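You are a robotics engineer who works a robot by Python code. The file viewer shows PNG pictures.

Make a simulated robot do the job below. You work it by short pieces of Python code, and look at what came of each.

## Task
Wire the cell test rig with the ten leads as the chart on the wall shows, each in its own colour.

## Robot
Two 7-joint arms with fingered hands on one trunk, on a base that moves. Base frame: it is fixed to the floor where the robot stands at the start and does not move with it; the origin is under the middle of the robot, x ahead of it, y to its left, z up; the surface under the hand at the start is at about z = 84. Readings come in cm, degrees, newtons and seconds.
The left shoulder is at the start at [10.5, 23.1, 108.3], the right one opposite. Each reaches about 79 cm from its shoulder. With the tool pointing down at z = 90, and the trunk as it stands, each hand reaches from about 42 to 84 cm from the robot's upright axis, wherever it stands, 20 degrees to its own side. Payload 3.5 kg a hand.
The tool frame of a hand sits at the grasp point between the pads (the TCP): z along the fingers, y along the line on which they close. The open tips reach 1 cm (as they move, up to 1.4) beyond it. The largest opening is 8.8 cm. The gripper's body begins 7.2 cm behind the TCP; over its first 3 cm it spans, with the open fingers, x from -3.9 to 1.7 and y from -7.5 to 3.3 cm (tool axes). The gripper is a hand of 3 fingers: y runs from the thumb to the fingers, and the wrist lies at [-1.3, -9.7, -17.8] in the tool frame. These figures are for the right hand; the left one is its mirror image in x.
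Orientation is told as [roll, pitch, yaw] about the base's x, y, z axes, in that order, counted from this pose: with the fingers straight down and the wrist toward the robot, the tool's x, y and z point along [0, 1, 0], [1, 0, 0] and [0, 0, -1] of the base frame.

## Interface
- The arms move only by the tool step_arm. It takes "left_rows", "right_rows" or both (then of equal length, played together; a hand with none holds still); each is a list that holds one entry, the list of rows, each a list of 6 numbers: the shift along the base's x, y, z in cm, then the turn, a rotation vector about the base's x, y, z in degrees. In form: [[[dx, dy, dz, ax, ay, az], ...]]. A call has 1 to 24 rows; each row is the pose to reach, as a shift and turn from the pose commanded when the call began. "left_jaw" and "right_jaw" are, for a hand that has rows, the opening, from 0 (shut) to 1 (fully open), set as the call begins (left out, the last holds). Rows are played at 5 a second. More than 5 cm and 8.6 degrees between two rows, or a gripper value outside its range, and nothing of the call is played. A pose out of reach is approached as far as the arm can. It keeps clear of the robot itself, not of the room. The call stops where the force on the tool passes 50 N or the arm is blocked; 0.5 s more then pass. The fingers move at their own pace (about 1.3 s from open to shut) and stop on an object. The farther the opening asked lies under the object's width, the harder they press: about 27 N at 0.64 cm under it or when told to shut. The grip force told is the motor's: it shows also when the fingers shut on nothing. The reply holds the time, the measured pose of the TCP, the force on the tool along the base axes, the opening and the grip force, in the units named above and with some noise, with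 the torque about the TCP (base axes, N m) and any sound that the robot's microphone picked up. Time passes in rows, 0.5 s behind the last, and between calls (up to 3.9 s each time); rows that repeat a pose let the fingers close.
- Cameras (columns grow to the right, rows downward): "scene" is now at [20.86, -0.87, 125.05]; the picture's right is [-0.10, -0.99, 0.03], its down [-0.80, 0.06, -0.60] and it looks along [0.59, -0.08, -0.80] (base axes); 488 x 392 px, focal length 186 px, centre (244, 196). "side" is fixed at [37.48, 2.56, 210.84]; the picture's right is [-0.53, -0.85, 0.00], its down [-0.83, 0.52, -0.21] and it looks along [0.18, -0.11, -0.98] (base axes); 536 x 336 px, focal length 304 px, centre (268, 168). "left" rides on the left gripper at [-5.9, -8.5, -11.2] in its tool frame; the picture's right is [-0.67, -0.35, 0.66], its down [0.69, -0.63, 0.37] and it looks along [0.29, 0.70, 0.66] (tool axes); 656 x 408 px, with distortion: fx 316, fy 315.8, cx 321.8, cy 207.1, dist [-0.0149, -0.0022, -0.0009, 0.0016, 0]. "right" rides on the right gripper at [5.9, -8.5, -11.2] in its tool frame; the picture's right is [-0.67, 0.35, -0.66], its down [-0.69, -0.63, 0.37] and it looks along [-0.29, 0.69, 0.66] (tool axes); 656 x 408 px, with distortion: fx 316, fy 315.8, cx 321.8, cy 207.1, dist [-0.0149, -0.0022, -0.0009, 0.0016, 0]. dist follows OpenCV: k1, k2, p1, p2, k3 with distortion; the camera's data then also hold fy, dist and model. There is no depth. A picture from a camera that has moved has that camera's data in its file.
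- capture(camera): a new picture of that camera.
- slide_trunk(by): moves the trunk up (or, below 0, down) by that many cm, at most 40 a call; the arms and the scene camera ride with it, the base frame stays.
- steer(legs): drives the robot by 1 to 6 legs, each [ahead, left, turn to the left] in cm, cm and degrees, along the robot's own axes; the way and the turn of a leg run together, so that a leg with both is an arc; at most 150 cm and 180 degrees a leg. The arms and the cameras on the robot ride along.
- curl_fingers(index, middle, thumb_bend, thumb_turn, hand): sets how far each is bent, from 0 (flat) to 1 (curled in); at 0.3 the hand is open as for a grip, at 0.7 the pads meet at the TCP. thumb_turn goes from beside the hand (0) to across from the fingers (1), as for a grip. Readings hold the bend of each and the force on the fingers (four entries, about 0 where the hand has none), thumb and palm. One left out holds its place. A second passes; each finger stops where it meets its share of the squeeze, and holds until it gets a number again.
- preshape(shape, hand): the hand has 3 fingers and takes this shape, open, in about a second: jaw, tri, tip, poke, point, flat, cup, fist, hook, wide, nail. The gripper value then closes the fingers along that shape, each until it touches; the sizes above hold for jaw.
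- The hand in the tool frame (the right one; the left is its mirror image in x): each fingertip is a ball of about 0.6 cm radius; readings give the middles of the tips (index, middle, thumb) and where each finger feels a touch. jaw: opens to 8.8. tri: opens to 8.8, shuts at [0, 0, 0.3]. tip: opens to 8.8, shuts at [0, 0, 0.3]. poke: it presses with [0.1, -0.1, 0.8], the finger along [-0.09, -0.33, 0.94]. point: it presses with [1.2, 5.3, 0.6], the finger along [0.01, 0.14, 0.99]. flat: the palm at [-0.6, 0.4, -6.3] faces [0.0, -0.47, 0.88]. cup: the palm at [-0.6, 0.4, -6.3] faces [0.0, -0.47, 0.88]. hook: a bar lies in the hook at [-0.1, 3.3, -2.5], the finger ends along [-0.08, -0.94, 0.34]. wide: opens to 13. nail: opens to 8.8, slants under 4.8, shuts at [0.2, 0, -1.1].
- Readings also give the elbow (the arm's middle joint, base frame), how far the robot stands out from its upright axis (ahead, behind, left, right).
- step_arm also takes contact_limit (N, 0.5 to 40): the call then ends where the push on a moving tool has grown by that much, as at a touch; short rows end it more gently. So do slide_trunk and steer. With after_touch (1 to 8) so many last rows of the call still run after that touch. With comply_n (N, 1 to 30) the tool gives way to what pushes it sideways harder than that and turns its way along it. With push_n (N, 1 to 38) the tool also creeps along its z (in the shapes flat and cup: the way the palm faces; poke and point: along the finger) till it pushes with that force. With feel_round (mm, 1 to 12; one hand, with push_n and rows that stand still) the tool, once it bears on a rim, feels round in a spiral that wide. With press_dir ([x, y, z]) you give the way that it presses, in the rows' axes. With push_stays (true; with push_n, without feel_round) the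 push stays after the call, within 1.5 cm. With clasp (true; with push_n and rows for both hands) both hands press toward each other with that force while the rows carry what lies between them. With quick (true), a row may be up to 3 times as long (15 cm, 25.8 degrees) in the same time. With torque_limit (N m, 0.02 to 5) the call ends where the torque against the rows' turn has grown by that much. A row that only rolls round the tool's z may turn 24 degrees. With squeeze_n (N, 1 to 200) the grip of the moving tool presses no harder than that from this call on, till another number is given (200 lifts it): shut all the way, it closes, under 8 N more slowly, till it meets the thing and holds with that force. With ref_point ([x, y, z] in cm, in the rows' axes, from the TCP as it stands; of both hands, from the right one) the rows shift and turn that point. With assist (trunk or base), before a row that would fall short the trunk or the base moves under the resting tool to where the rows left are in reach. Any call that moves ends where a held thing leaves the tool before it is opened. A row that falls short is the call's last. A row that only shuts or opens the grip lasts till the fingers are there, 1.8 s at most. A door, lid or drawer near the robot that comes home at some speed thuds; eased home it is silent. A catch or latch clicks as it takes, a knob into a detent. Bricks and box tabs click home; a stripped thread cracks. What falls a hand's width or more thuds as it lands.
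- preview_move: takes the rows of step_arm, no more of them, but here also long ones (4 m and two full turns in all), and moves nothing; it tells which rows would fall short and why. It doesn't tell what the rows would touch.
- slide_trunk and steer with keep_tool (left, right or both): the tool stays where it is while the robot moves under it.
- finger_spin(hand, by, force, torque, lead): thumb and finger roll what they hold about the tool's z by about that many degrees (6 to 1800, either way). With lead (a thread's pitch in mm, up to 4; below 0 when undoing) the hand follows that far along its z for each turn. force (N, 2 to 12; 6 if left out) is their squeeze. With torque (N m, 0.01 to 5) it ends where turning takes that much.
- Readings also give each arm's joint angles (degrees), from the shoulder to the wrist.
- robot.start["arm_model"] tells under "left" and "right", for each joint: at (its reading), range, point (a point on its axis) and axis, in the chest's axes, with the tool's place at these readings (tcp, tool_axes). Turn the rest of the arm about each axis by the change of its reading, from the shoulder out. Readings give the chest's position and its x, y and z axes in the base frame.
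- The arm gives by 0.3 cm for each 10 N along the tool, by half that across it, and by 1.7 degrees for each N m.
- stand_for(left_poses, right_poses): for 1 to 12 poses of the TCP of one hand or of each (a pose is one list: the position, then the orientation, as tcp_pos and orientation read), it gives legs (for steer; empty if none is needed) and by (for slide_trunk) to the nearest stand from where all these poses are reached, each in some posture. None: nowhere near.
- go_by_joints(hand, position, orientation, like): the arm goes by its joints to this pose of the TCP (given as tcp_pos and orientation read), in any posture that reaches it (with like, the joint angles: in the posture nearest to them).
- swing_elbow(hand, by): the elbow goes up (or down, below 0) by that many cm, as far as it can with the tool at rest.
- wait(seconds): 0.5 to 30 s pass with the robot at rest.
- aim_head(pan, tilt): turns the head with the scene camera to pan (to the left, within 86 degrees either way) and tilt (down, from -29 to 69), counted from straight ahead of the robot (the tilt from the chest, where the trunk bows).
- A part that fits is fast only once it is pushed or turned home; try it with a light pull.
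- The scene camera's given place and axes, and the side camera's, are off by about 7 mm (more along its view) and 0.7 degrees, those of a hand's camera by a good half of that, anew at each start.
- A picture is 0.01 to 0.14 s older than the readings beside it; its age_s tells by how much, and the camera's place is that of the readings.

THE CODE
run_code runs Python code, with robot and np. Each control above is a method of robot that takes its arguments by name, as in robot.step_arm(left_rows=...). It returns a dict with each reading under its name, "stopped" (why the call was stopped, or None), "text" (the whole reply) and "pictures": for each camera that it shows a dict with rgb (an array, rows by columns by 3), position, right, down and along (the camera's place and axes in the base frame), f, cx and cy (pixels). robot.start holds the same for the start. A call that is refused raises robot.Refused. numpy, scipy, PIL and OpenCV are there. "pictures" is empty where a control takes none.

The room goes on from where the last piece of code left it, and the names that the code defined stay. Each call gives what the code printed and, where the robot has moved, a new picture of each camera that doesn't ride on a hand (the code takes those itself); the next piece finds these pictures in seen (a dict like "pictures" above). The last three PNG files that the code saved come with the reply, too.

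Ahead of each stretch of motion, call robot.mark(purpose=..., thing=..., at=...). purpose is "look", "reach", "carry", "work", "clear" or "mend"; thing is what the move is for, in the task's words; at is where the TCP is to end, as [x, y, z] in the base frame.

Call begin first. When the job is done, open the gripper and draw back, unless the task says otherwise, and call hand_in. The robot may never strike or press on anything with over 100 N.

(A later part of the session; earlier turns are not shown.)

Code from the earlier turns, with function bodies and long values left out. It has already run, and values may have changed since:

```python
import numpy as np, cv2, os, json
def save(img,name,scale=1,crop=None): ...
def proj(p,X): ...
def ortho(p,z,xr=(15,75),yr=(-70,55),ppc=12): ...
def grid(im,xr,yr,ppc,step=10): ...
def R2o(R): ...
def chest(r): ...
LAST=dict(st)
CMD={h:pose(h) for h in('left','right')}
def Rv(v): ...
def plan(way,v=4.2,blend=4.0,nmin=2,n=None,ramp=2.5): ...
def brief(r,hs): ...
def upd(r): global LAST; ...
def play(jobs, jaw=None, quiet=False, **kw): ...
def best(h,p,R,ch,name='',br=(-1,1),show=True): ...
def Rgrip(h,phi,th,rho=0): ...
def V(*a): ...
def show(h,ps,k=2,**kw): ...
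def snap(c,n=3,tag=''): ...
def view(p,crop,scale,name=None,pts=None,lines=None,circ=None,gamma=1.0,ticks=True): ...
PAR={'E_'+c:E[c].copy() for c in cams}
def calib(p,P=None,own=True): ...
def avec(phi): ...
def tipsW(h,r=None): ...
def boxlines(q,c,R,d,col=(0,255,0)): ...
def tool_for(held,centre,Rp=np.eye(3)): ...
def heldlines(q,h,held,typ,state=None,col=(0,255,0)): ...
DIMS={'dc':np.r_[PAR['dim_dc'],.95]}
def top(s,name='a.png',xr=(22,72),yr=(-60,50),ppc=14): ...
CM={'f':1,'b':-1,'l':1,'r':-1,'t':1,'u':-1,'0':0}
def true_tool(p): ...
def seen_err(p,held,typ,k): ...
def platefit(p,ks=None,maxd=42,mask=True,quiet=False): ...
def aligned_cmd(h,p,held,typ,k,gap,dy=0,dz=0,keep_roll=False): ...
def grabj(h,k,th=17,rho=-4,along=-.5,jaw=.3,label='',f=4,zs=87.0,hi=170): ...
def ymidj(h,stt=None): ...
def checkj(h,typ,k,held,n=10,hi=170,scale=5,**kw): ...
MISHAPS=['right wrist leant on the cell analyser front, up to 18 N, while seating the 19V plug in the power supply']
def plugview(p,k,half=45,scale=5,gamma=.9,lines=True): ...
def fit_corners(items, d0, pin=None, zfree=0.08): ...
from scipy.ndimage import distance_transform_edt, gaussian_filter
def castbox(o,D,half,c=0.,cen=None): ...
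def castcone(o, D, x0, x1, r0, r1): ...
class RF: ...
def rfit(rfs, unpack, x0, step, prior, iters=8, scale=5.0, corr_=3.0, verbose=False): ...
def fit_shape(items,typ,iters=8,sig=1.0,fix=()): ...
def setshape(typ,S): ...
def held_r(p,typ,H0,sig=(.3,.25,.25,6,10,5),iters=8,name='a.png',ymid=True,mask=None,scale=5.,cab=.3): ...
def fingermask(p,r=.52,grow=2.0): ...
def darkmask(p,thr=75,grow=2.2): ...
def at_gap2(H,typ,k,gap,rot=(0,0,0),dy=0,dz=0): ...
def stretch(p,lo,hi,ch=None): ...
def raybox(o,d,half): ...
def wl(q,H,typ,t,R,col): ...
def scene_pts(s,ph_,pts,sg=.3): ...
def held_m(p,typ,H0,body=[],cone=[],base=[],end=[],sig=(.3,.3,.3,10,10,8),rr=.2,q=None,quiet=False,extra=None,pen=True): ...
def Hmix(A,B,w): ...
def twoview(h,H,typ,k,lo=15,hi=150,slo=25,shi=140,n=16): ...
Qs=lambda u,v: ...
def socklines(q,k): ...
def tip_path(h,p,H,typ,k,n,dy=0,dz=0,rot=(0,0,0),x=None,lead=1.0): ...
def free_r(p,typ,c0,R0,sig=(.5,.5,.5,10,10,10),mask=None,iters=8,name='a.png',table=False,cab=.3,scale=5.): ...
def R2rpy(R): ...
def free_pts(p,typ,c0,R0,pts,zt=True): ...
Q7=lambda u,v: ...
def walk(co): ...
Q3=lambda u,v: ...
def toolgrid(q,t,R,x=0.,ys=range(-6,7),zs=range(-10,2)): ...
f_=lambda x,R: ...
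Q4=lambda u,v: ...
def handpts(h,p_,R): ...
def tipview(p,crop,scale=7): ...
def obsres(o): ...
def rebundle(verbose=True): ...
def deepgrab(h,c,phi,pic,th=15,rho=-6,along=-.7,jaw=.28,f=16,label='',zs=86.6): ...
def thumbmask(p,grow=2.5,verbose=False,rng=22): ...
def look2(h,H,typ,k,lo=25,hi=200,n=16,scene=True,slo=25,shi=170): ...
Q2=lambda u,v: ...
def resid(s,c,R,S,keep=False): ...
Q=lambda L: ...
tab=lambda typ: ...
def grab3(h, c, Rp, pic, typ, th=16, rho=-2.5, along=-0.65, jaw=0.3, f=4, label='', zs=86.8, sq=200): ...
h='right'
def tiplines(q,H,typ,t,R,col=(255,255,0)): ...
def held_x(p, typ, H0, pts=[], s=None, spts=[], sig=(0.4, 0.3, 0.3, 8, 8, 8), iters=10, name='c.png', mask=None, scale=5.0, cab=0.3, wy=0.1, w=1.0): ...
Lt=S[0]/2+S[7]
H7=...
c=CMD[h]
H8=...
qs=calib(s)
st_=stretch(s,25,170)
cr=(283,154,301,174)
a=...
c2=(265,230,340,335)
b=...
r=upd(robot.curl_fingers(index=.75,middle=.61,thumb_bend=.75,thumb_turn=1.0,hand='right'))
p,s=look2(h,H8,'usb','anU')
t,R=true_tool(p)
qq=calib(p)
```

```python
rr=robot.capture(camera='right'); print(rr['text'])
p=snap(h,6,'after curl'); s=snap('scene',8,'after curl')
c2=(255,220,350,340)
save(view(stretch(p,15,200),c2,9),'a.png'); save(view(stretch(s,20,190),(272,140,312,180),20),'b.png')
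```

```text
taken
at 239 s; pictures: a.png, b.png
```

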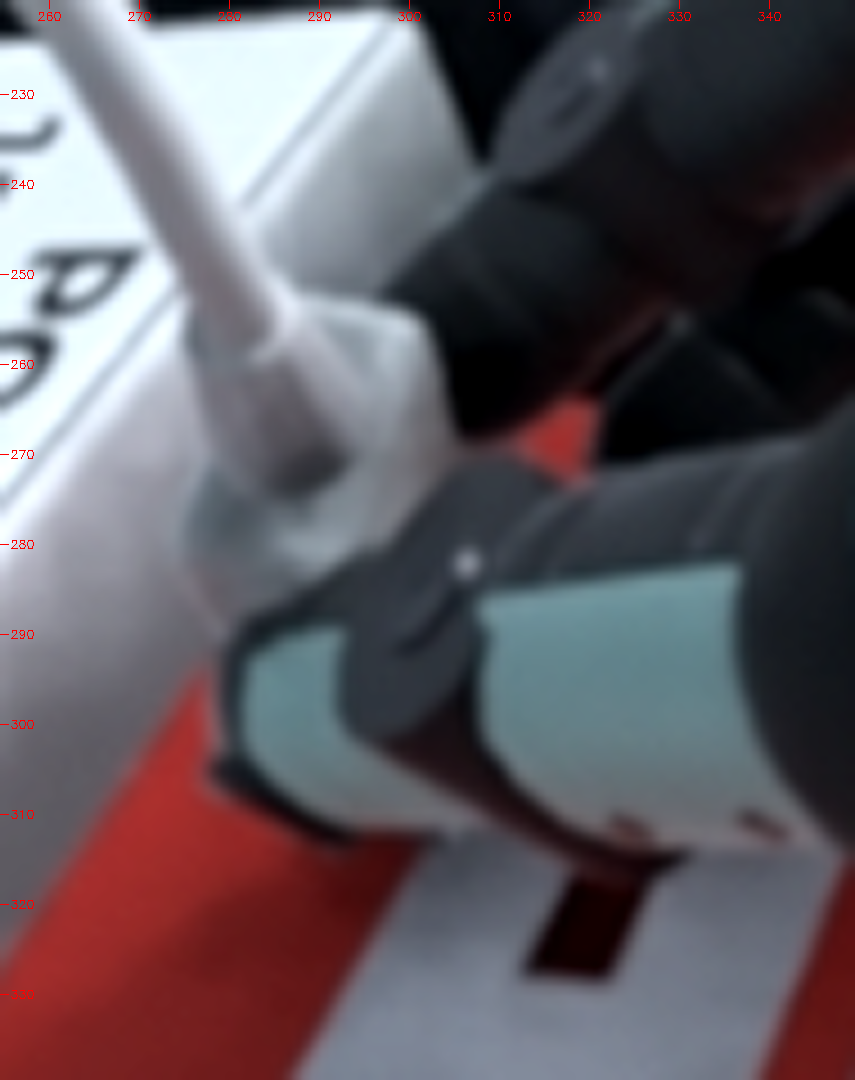

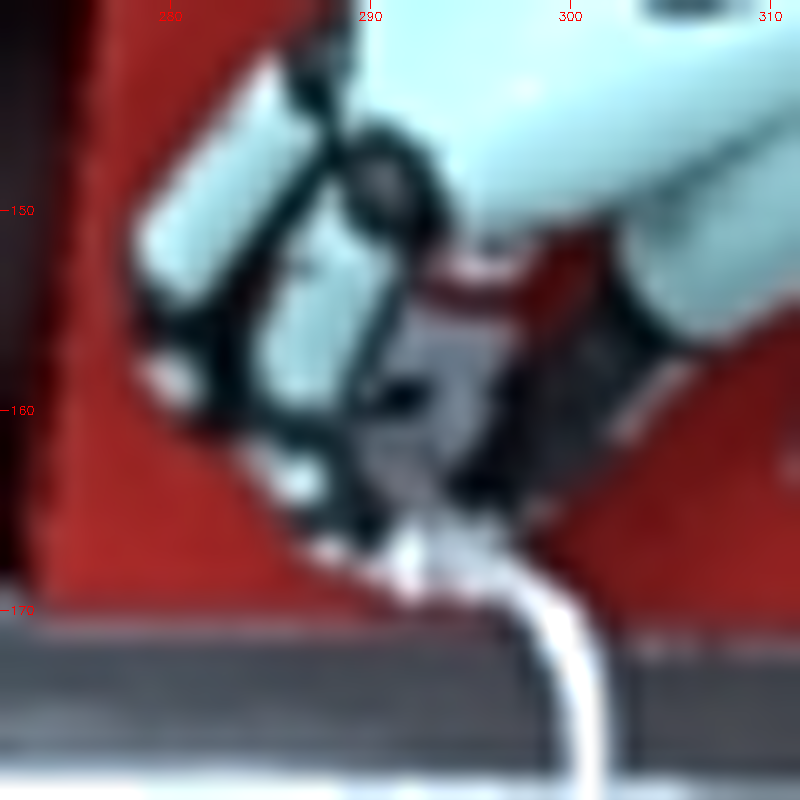

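```python
r=upd(robot.wait(seconds=.5)); brief(r,{h:0}); print(r['right_touch'],r['right_bend'],r.get('right_mean force'))
p=snap(h,12,'skewed'); platefit(p); s=snap('scene',20,'skewed'); platefit(s,maxd=80,mask=False,quiet=True)
t,R=true_tool(p); qq=calib(p); qs=calib(s); st_=stretch(s,25,170)
def both(H,typ,k,c2=(255,225,345,335),cr=None,name='a.png',lo=15,hi=200,slo=25,shi=170):
    t,R=true_tool(p); qq=calib(p); qs=calib(s); st_=stretch(s,slo,shi); h=p['cam']
    if cr is None: u=proj(qs,t+R@H[0])[0].round().astype(int); cr=(int(u[0]-11),int(u[1]-11),int(u[0]+11),int(u[1]+11))
    a=np.vstack([view(st_,cr,20,lines=wl(qs,H,typ,t,R,(0,255,0))+socklines(qs,k)[:4]+tiplines(qs,H,typ,t,R)),view(st_,cr,20)])
    b=np.hstack([view(stretch(p,lo,hi),c2,8,lines=heldlines(calib(p,own=False),h,H,typ,p['state'])+tiplines(qq,H,typ,t,R)+socklines(qq,k)[:4]),view(stretch(p,lo,hi),c2,8)])
    m=max(a.shape[0],b.shape[0]); save(np.hstack([np.pad(i,((0,m-i.shape[0]),(0,0),(0,0))) for i in(a,b)]),name)
tw=tipsW(h); print(tw)
Rp0=Rv([0,0,28])@Rv([0,18,0]); c0=(tw[0]+tw[2])/2+Rp0[:,0]*.55
H9=(R.T@(c0-t),R.T@Rp0); both(H9,'usb','anU'); print(seen_err(p,H9,'usb','anU'))
```

```text
right tcp [63.65, 6.07, 101.04] [-22.1, -2.1, 99.2] F [-0.6, 0.2, -0.7] M [-0.04, 0.02, 0.0] w 0.53 g 8.0 ff [8.7, 0.1, 0.0, 0.0, 8.6, 0.1]
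   q [101.2, 55.2, -64.8, 75.9, 138.5, -74.2, -45.1] elbow [37.17, -22.34, 112.01] tips [[0.48, 0.89, 0.23], [-1.02, 1.29, 0.34], [0.23, -1.15, 0.46]]
   stopped: None | clock: 239.2
[[0.54, 0.59, 0.34], None, [0.2, -0.96, 0.39]] [0.68, 0.62, 0.7, 1.0] [-0.18, -0.09, -0.38]
true-reading [-0.08  0.1  -0.02] rot [-0.07 -0.04  0.01] {'monV': (20, 0.3), 'anU': (7, 0.08), 'c19': (17, 0.43), 'cL': (18, 0.27), 'p12': (17, 0.07), 'p19': (18, 0.2), 'p5': (17, 0.1), 'p9': (6, 0.12), 'h1': (2, 0.77)}
[[ 63.15   6.9  100.68]
 [ 64.5    7.51 101.16]
 [ 63.79   4.95 100.49]]
(array([-0.38,  1.01, -0.84]), array([-4.4 , 17.64, 27.77]))
at 239 s; pictures: scene, side, a.png
```

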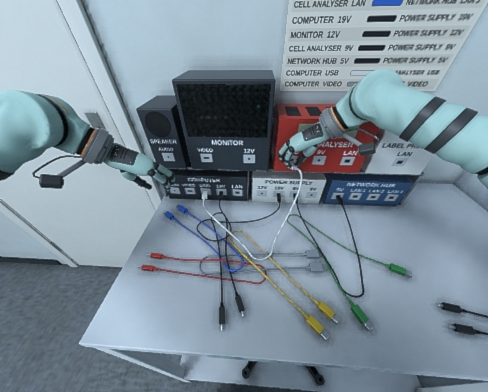

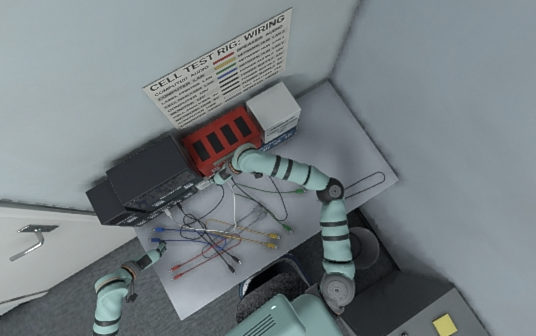

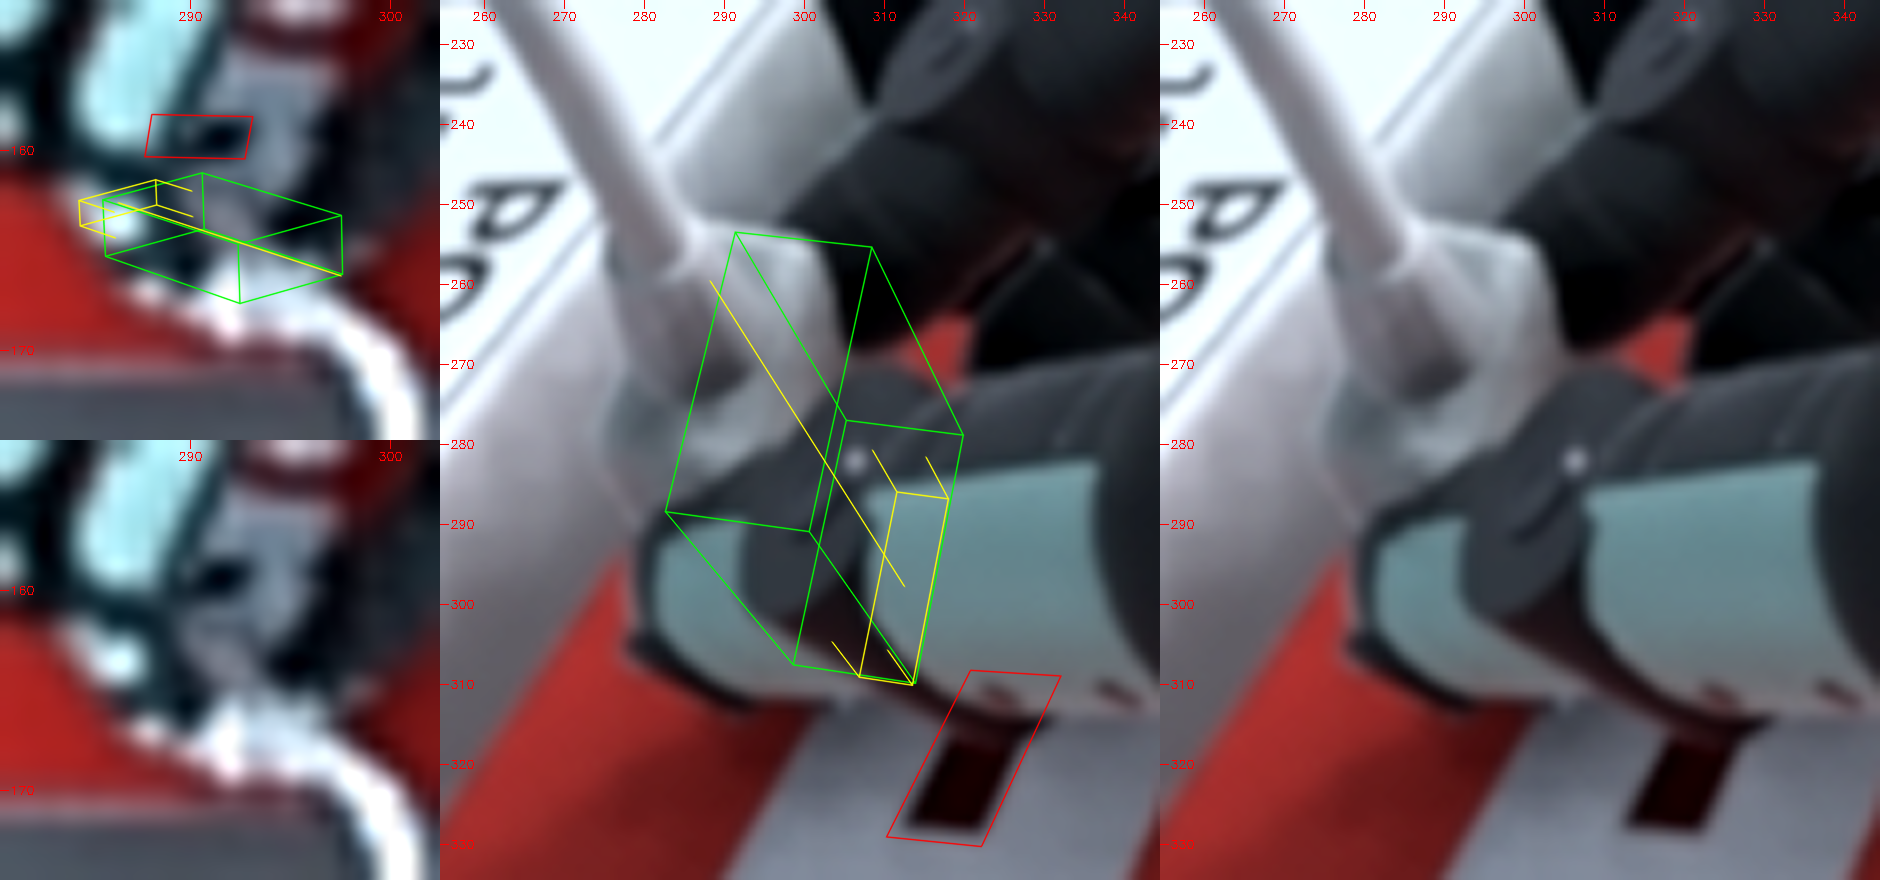

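```python
def polymask(p,poly,grow=1.5):
    m=np.zeros(p['rgb'].shape[:2],np.uint8); cv2.fillPoly(m,[np.array(poly,np.int32)],1); return distance_transform_edt(m==0)<=grow
_tm=thumbmask
mk=polymask(p,[(279,291),(290,284),(298,279),(305,270),(312,270),(318,273),(350,266),(350,330),(277,315)])
thumbmask=lambda p,**k: mk
try:
    H9b=(R.T@(c0+V(0,0,-.4)-t),R.T@Rv([0,0,24])@Rv([0,14,0]))
    H10=held_x(p,'usb',H9b,s=s,spts=[((-1.5,.75,0),(291.8,167),.6)],sig=(.5,.4,.5,15,15,15),iters=14,wy=.2)
finally: thumbmask=_tm
print(seen_err(p,H10,'usb','anU')); both(H10,'usb','anU')
```

```text
change [-0.38 -0.07 -0.    7.38  6.75 -1.17] +- [0.03 0.03 0.02 0.75 0.72 0.75] rms 8.4 obs [1.8 0.4]
  tips in plug [[-0.28, 1.23, 0.33], [0.94, 1.37, 1.3], [-0.38, -0.83, 0.35]] touch [[-0.31, 0.93, 0.21], None, [-0.37, -0.64, 0.42]]
(array([-0.65,  0.62, -1.26]), array([ 2.77, 21.9 , 21.63]))
at 239 s; pictures: c.png, a.png
```

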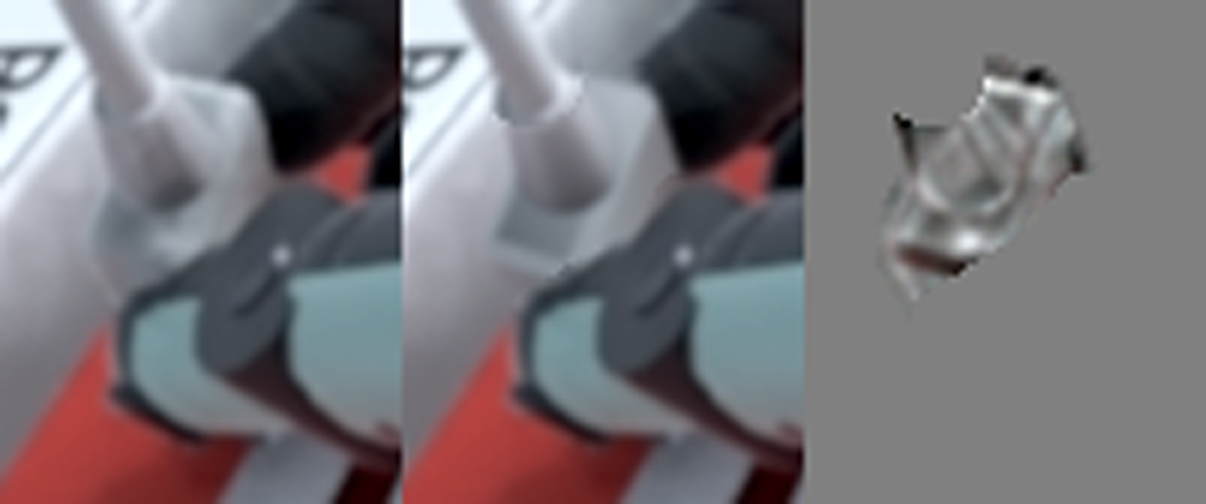

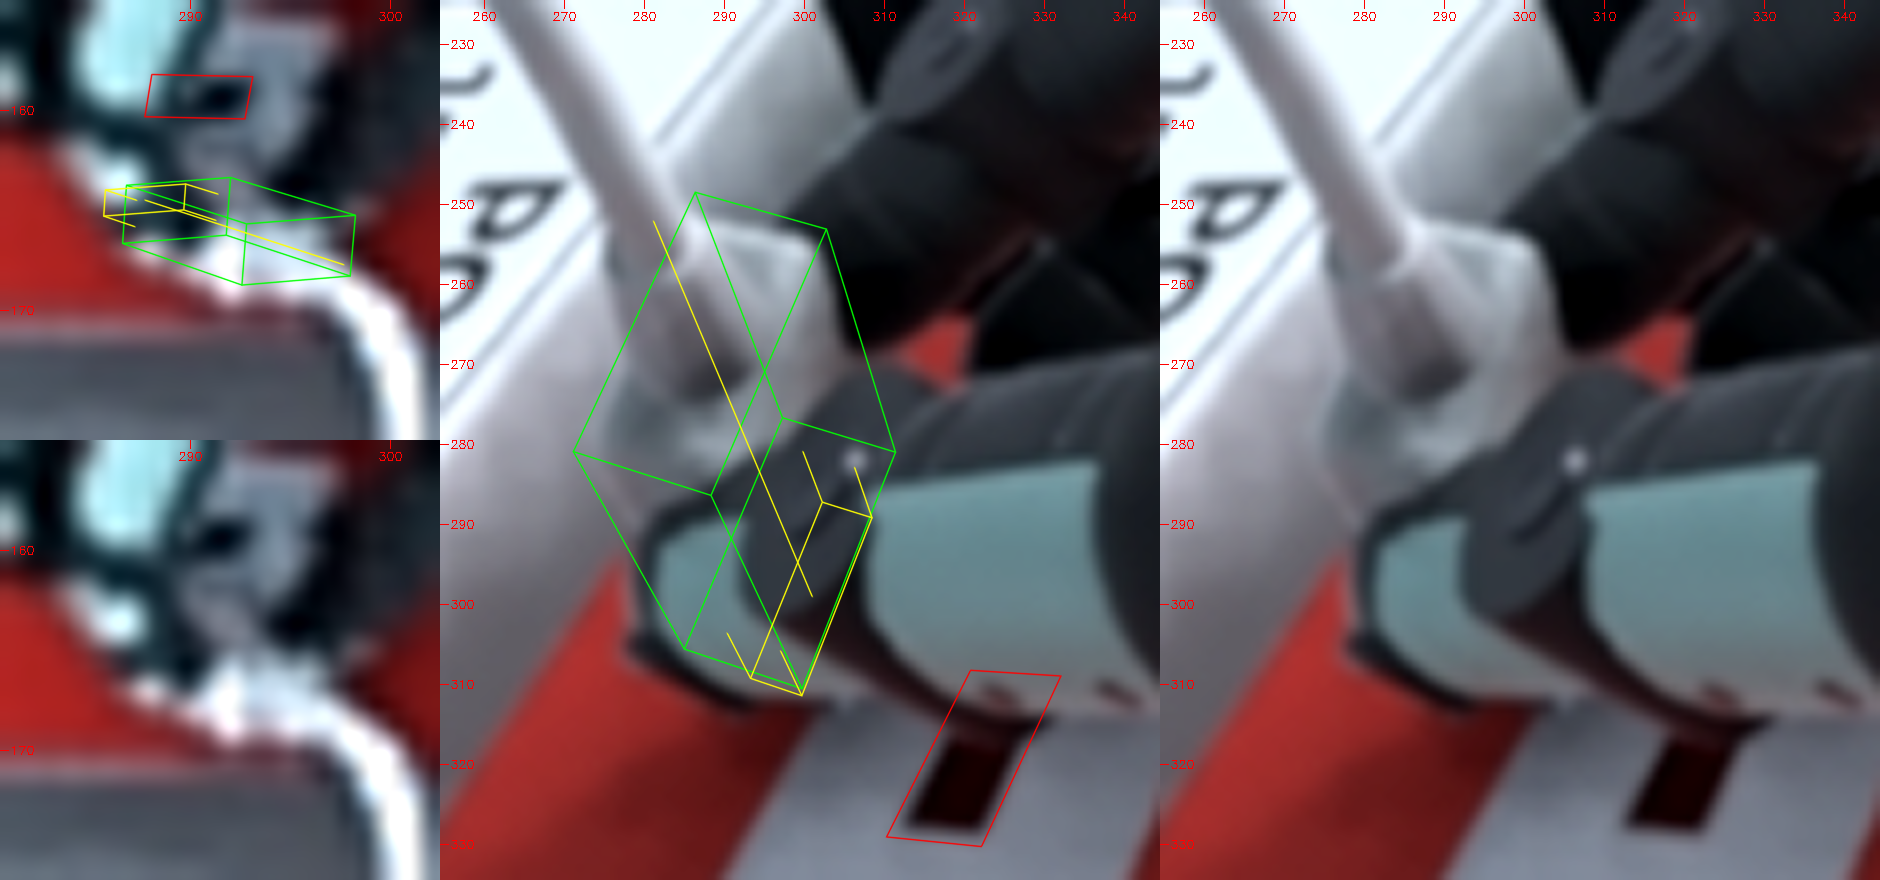

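```python
MISHAPS.append('white plug jammed skew at ANALYSER USB, slipped in the fingers; laid on the table and regripped')
top(s,'a.png',xr=(28,70),yr=(-30,48),ppc=20)
```

```text
at 239 s; pictures: a.png
```

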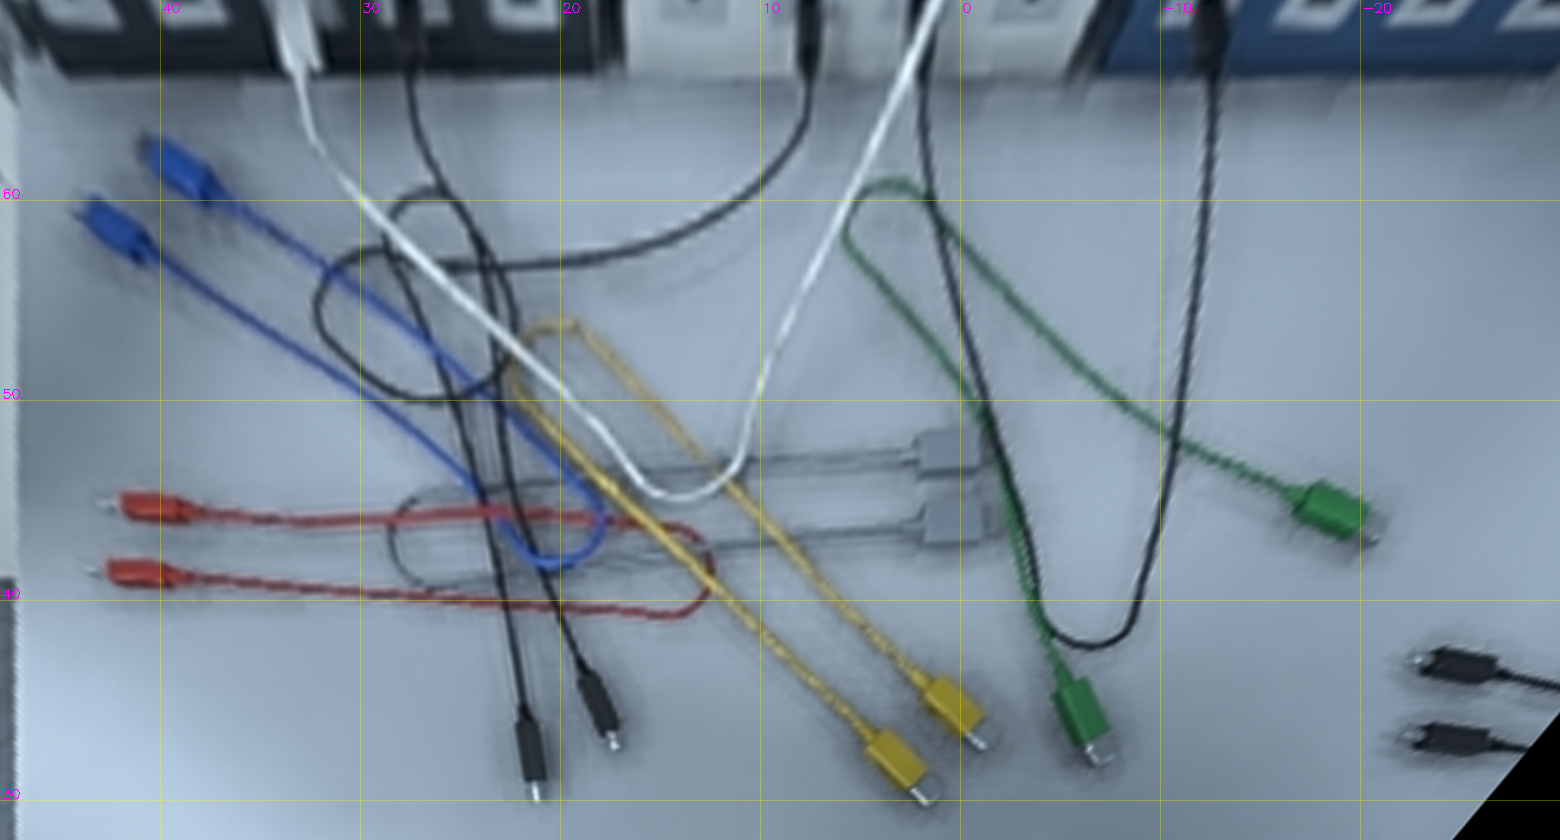

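```python
Hs=(H10[0]+R.T@V(.1,0,.2),R.T@Rv([0,0,22])@Rv([0,17,0]))   # between the hand and head camera's readings
phi=-43; G=V(54.3,-3.8,0); cc=G+2.2*avec(phi)
Rp=Rv([0,0,phi])@Rv([0,14,0]); tl,Rl=tool_for(Hs,cc+V(0,0,87.6),Rp); print(tl,R2o(Rl))
c=CMD[h]; ps=plan([c,(c[0]+V(-4,-.5,-.5),c[1]),(tl+V(.5,1,5),Rl),(tl,Rl)],v=3.2,blend=3)
show(h,ps,k=3)
robot.mark(purpose='mend',thing='white lead: lay the plug down to grip it anew',at=[round(float(x),1) for x in tl])
r=play({h:ps})
p=snap(h,8,'lay white'); platefit(p,quiet=True); s=snap('scene',8)
t,R=true_tool(p); save(view(stretch(p,10,230),(180,130,440,400),4,lines=heldlines(calib(p,own=False),h,Hs,'usb',p['state'])),'a.png')
xr,yr=(48,62),(-12,2); save(grid(ortho(calib(p),84.42,xr,yr,60),xr,yr,60,2),'b.png')
```

```text
[56.01 -5.05 88.31] [-25.02  -2.71  34.26]
[ 62.9   6.3 101.1] [ 92.  50. -47.  76. 129. -85. -37.] 0.0 el [ 38. -21. 108.] wr [ 59.  -5. 118.]
[59.   4.3 99.5] [ 80.  54. -36.  96. 115. -86. -17.] 0.0 el [ 36. -25. 104.] wr [ 53.  -6. 116.]
[58.2  1.6 97.5] [ 78.  61. -41. 107. 100. -79.   4.] 0.0 el [ 33. -28. 104.] wr [ 49.  -6. 114.]
[57.4 -1.1 95.5] [ 79.  67. -48. 115.  86. -78.  29.] 0.0 el [ 32. -30. 106.] wr [ 46.  -6. 112.]
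[56.6 -3.8 93.5] [ 82.  70. -57. 120.  77. -86.  55.] 0.0 el [ 31. -30. 107.] wr [ 44.  -5. 110.]
[56.  -5.  88.3] [ 76.  70. -60. 122.  67. -82.  58.] 0.0 el [ 31. -31. 105.] wr [ 44.  -6. 104.]
16 rows; max step 2.96 5.89 5.89
right tcp [56.02, -5.27, 88.18] [-25.1, -2.6, 34.3] F [-1.5, -0.1, -0.1] M [-0.02, -0.02, -0.04] w 0.53 g 8.9 ff [8.5, 0.1, 0.0, 0.1, 8.6, 0.0]
   q [95.7, 75.1, -84.4, 123.5, 64.1, -71.2, 65.0] elbow [31.0, -30.8, 111.45] tips [[0.48, 0.89, 0.23], [-1.02, 1.29, 0.34], [0.11, -1.14, 0.56]]
   stopped: None | clock: 242.7 | right joints allow a turn about the tool's z of: [70.0, -280.0]
at 243 s; pictures: scene, side, a.png, b.png
```

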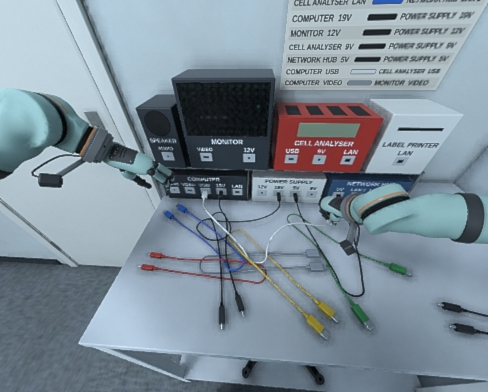

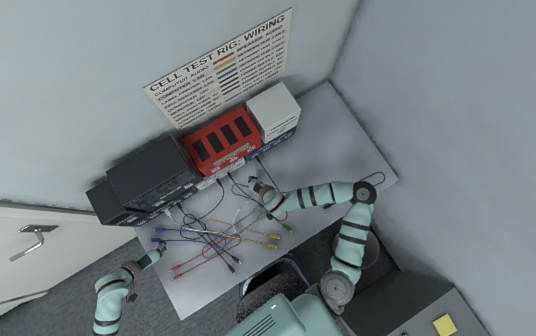

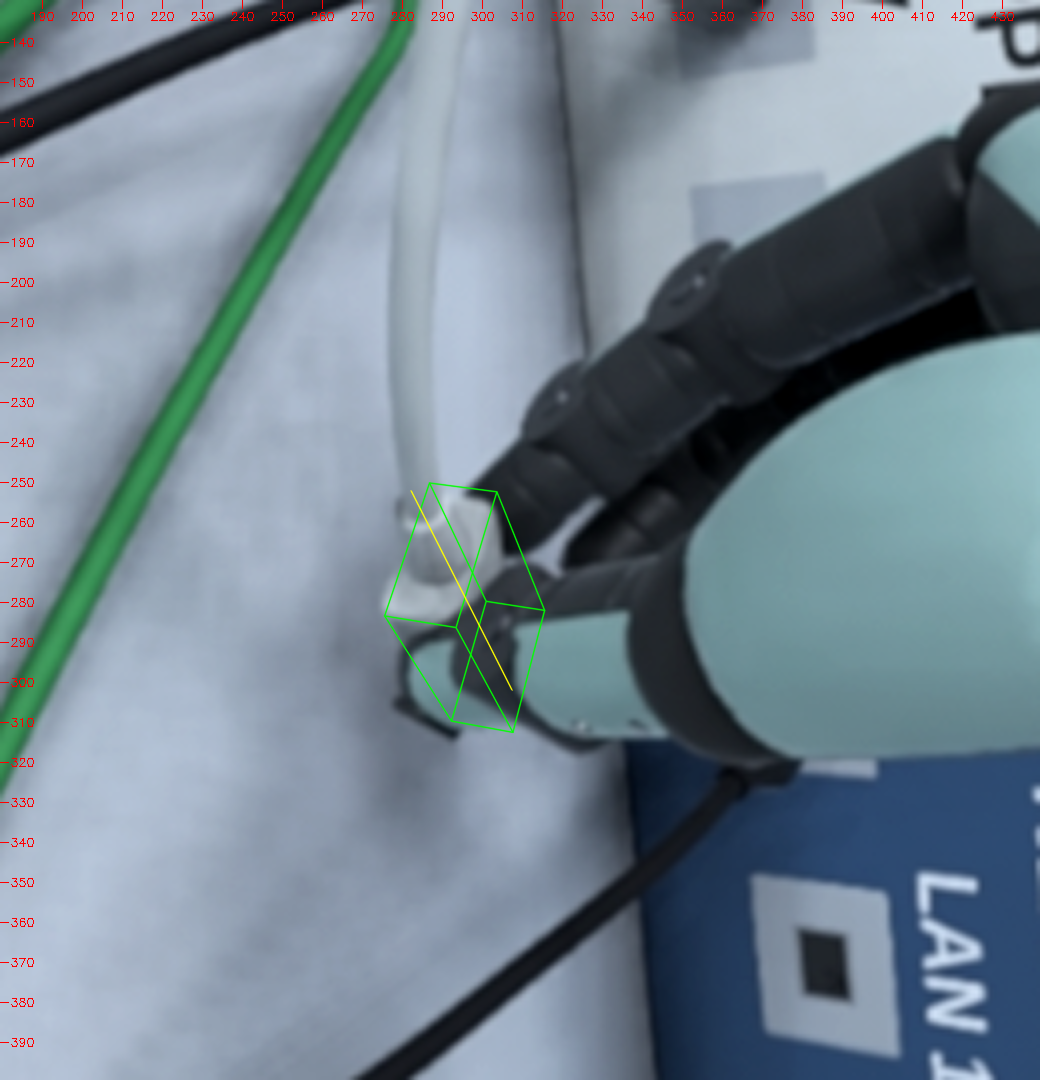

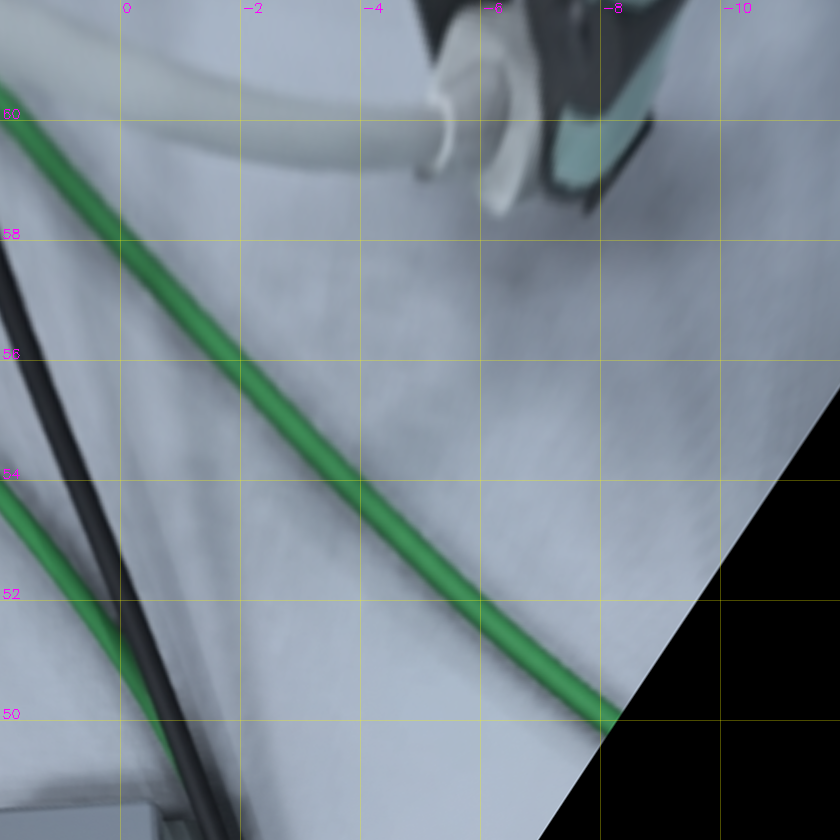

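```python
phi=-52; G=V(54.1,-3.75,0); cc=G+2.15*avec(phi)
Rp=Rv([0,0,phi])@Rv([0,16,0]); tl,Rl=tool_for(Hs,cc+V(0,0,84.85),Rp); off=CMD[h][0]-true_tool(p)[0]; print(tl,R2o(Rl),off)
tl=tl+off
ps=plan([CMD[h],(tl+V(0,0,1.2),Rl),(tl+V(0,0,-.4),Rl)],v=.6,blend=1,ramp=1)
r=play({h:ps},contact_limit=2.5); print(tipsW(h),r['right_touch'])
p=snap(h,8,'laid white'); platefit(p,quiet=True)
save(view(stretch(p,10,230),(220,190,380,360),6,lines=heldlines(calib(p,own=False),h,Hs,'usb',p['state'])),'a.png')
```

```text
[55.58 -5.23 85.56] [-23.07  -2.27  25.18] [-0.09  0.26  0.15]
right tcp [55.5, -5.27, 85.21] [-23.4, -2.1, 25.3] F [0.3, -0.7, 2.0] M [-0.01, -0.07, 0.0] w 0.53 g 8.6 ff [8.5, 0.0, 0.0, 0.0, 8.6, 0.0]
   q [93.3, 70.9, -85.6, 122.6, 63.2, -79.6, 78.5] elbow [32.29, -29.56, 109.92] tips [[0.48, 0.89, 0.23], [-1.02, 1.29, 0.34], [0.08, -1.0, 0.48]]
   stopped: None | clock: 245.7 | right joints allow a turn about the tool's z of: [60.0, -290.0]
[[56.17 -4.57 84.84]
 [57.12 -5.69 85.35]
 [54.66 -5.8  84.7 ]] [[0.5, 0.65, 0.28], None, [0.13, -1.03, 0.49]]
at 246 s; pictures: scene, side, a.png
```

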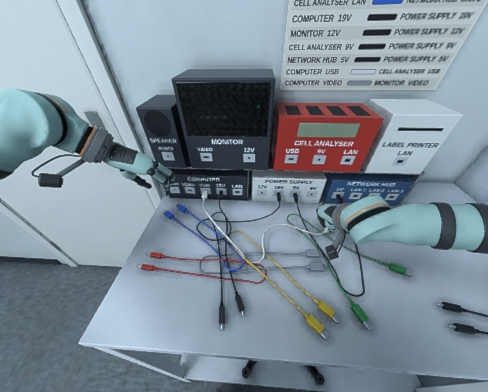

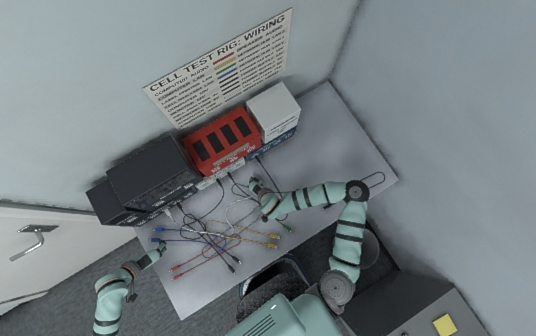

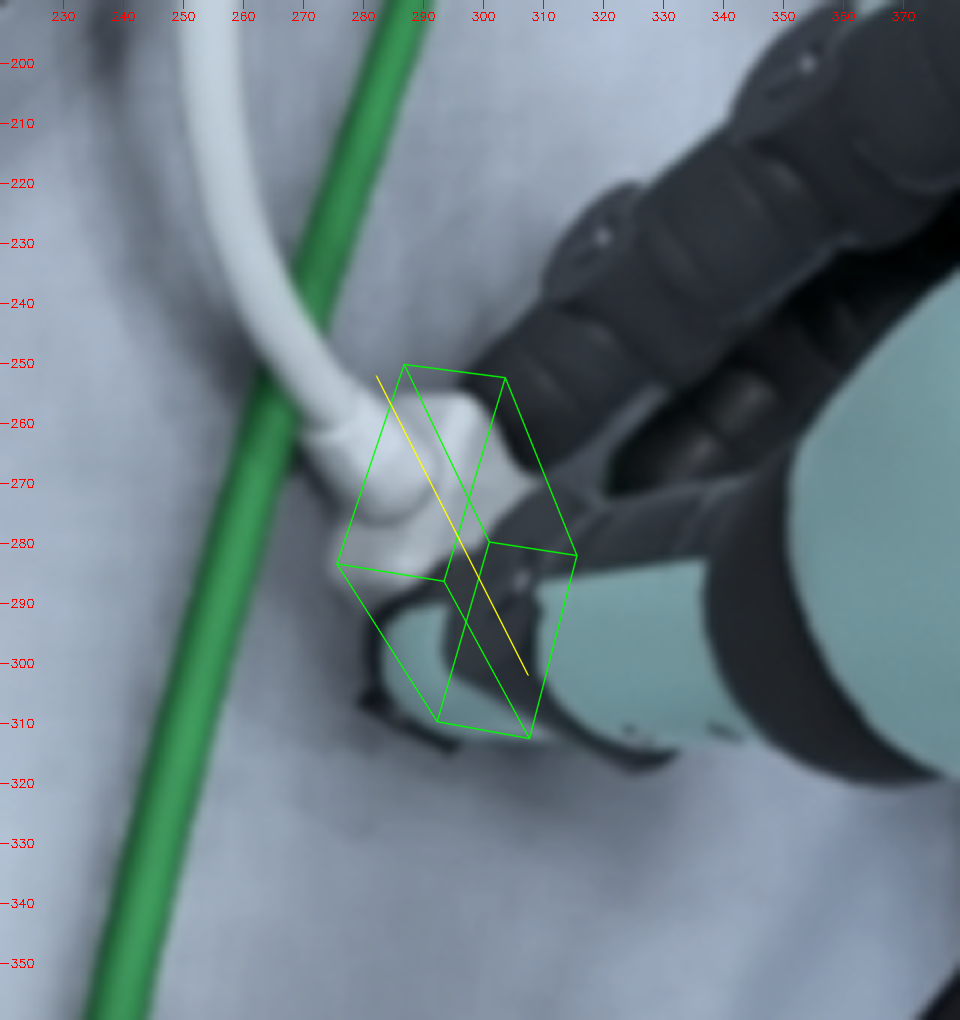

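```python
c=CMD[h]; Rg=Rgrip(h,-55,12,-4); tg=(V(55.4,-5.0,88.4),Rg)
r=play({h:[c,c,c]+plan([c,(c[0]+V(0,0,1.4),c[1]),tg],v=1.6,blend=1,ramp=1)},jaw={h:.3}); print(r['right_shape'])
p=snap(h,12,'hover white1 c'); platefit(p)
save(view(stretch(p,10,230),(200,200,340,360),7),'a.png')
xr,yr=(50,60),(-10,0); save(grid(ortho(calib(p),84.8,xr,yr,80),xr,yr,80,1),'b.png')
```

```text
right tcp [55.59, -5.08, 88.13] [-12.2, -4.0, 34.8] F [0.2, 0.6, -0.5] M [-0.01, 0.0, -0.03] w 2.63 g 0.1 ff [0.1, 0.0, 0.0, 0.0, 0.1, 0.1]
   q [93.7, 79.6, -82.9, 120.3, 71.6, -55.5, 55.3] elbow [28.57, -32.35, 112.11] tips [[0.42, 1.88, 0.33], [-0.9, 1.91, 0.37], [0.08, -1.97, 0.34]]
   stopped: None | clock: 249.6 | right joints allow a turn about the tool's z of: [80.0, -140.0]
jaw
true-reading [-0.01 -0.15  0.09] rot [ 0.05  0.11 -0.1 ] {'anU': (8, 0.33), 'an9': (20, 0.45), 'anL': (2, 0.21), 'p12': (11, 0.09), 'p19': (16, 0.14), 'p5': (18, 0.15), 'p9': (1, 1.5), 'h1': (20, 0.31)}
at 250 s; pictures: scene, side, a.png, b.png
```

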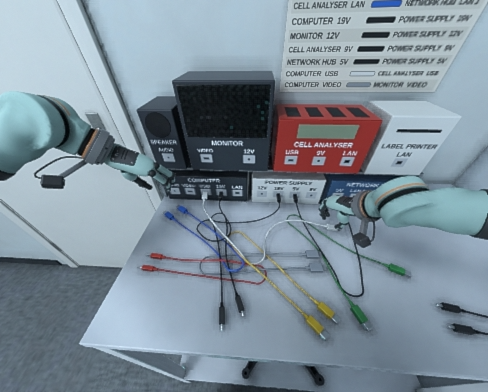

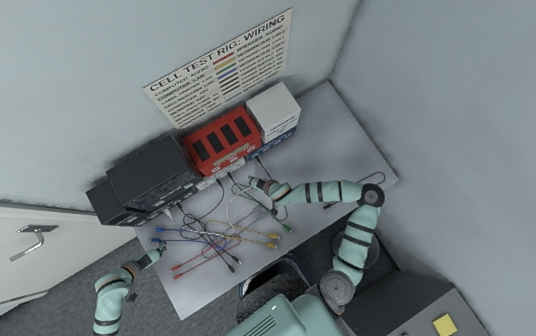

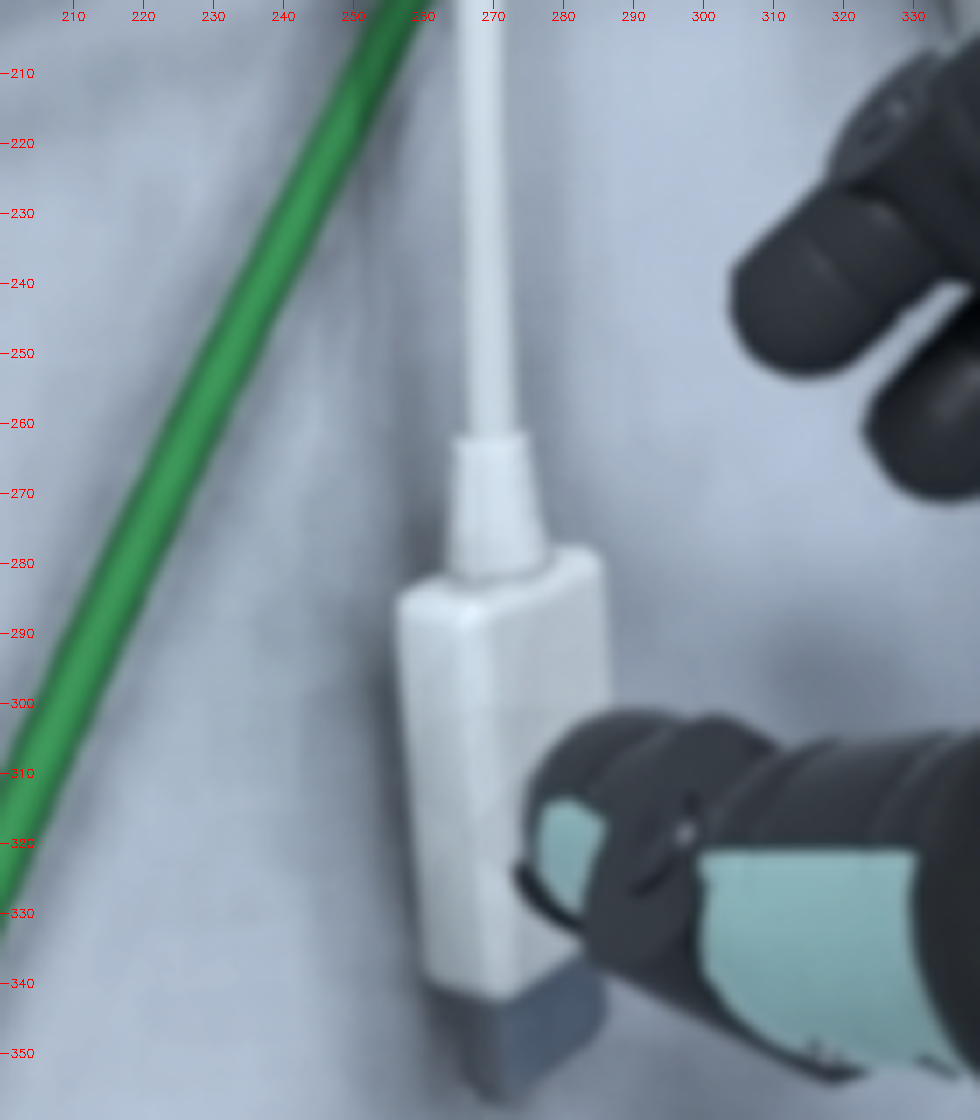

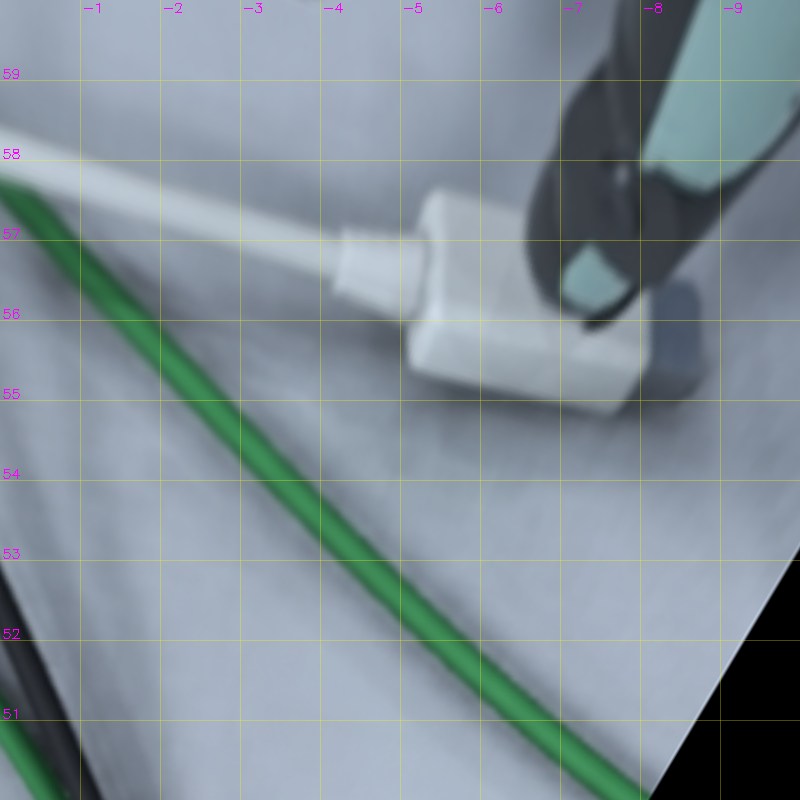

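```python
print(CM)
mk=polymask(p,[(274,320),(278,308),(288,301),(340,300),(340,360),(316,356),(284,338),(273,326)],2)
c,Rp=free_r(p,'usb',V(56.05,-6.65,84.75),Rv([0,0,-100])@Rv([0,5,0]),mask=mk,table=True,iters=12)
cw,Rw=c,Rp
for th in (12,):
    R_=Rgrip(h,R2rpy(Rp)[2],th-R2rpy(Rp)[1],-4); best(h,V(c[0],c[1],85.2),R_,chest(LAST),'grab')
```

```text
{'f': 1, 'b': -1, 'l': 1, 'r': -1, 't': 1, 'u': -1, '0': 0}
centre [55.94 -6.51 84.94] rpy [ 13.94  10.38 -93.55] change [-0.13 -0.14  0.18 13.06  6.13  5.7 ] +- [0.01 0.03 0.03 0.46 0.41 0.35] rms 8.8 lowest 84.1
grab r | m27 [52, 53, -30, 117, 69, -110, 91] el[29, -28, 93] J7 90..130 | m16 [126, 66, -128, 118, -148, 56, -91] el[32, -25, 120] J7 -132..-71
at 250 s; pictures: a.png
```

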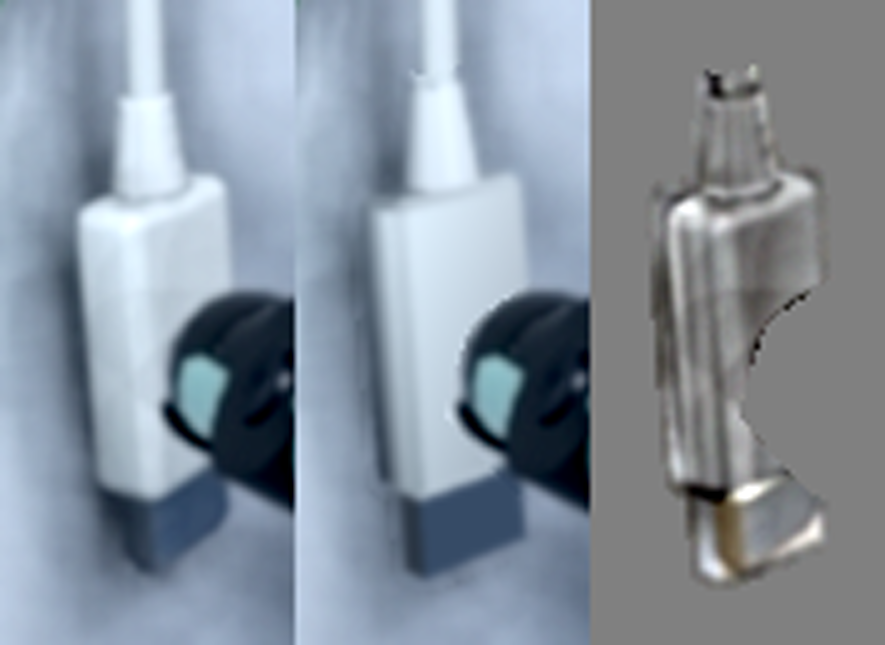

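```python
c,Rp=free_pts(p,'usb',V(56.05,-6.65,84.75),Rv([0,0,-100]),dict(brt=(266.8,286),bru=(256.7,285),blt=(285,278),frt=(271,342.3),fru=(260.5,338.7)))
qq=calib(p); Hh=(c,Rp); I3=np.eye(3)
save(view(stretch(p,10,230),(235,245,315,365),9,lines=boxlines(qq,c,Rp,DIMS['usb'][:3])+tiplines(qq,Hh,'usb',np.zeros(3),I3)),'a.png'); print(PAR['zt'])
```

```text
[56.14 -6.57 84.85] [ -0.    14.53 -88.26] [-0.1  0.4 -0.7 -0.7  1.  -0.9  0.1  0.2  0.1  0.8 -1.  -0.1  0.7  0.6]
[84.19]
at 250 s; pictures: a.png
```

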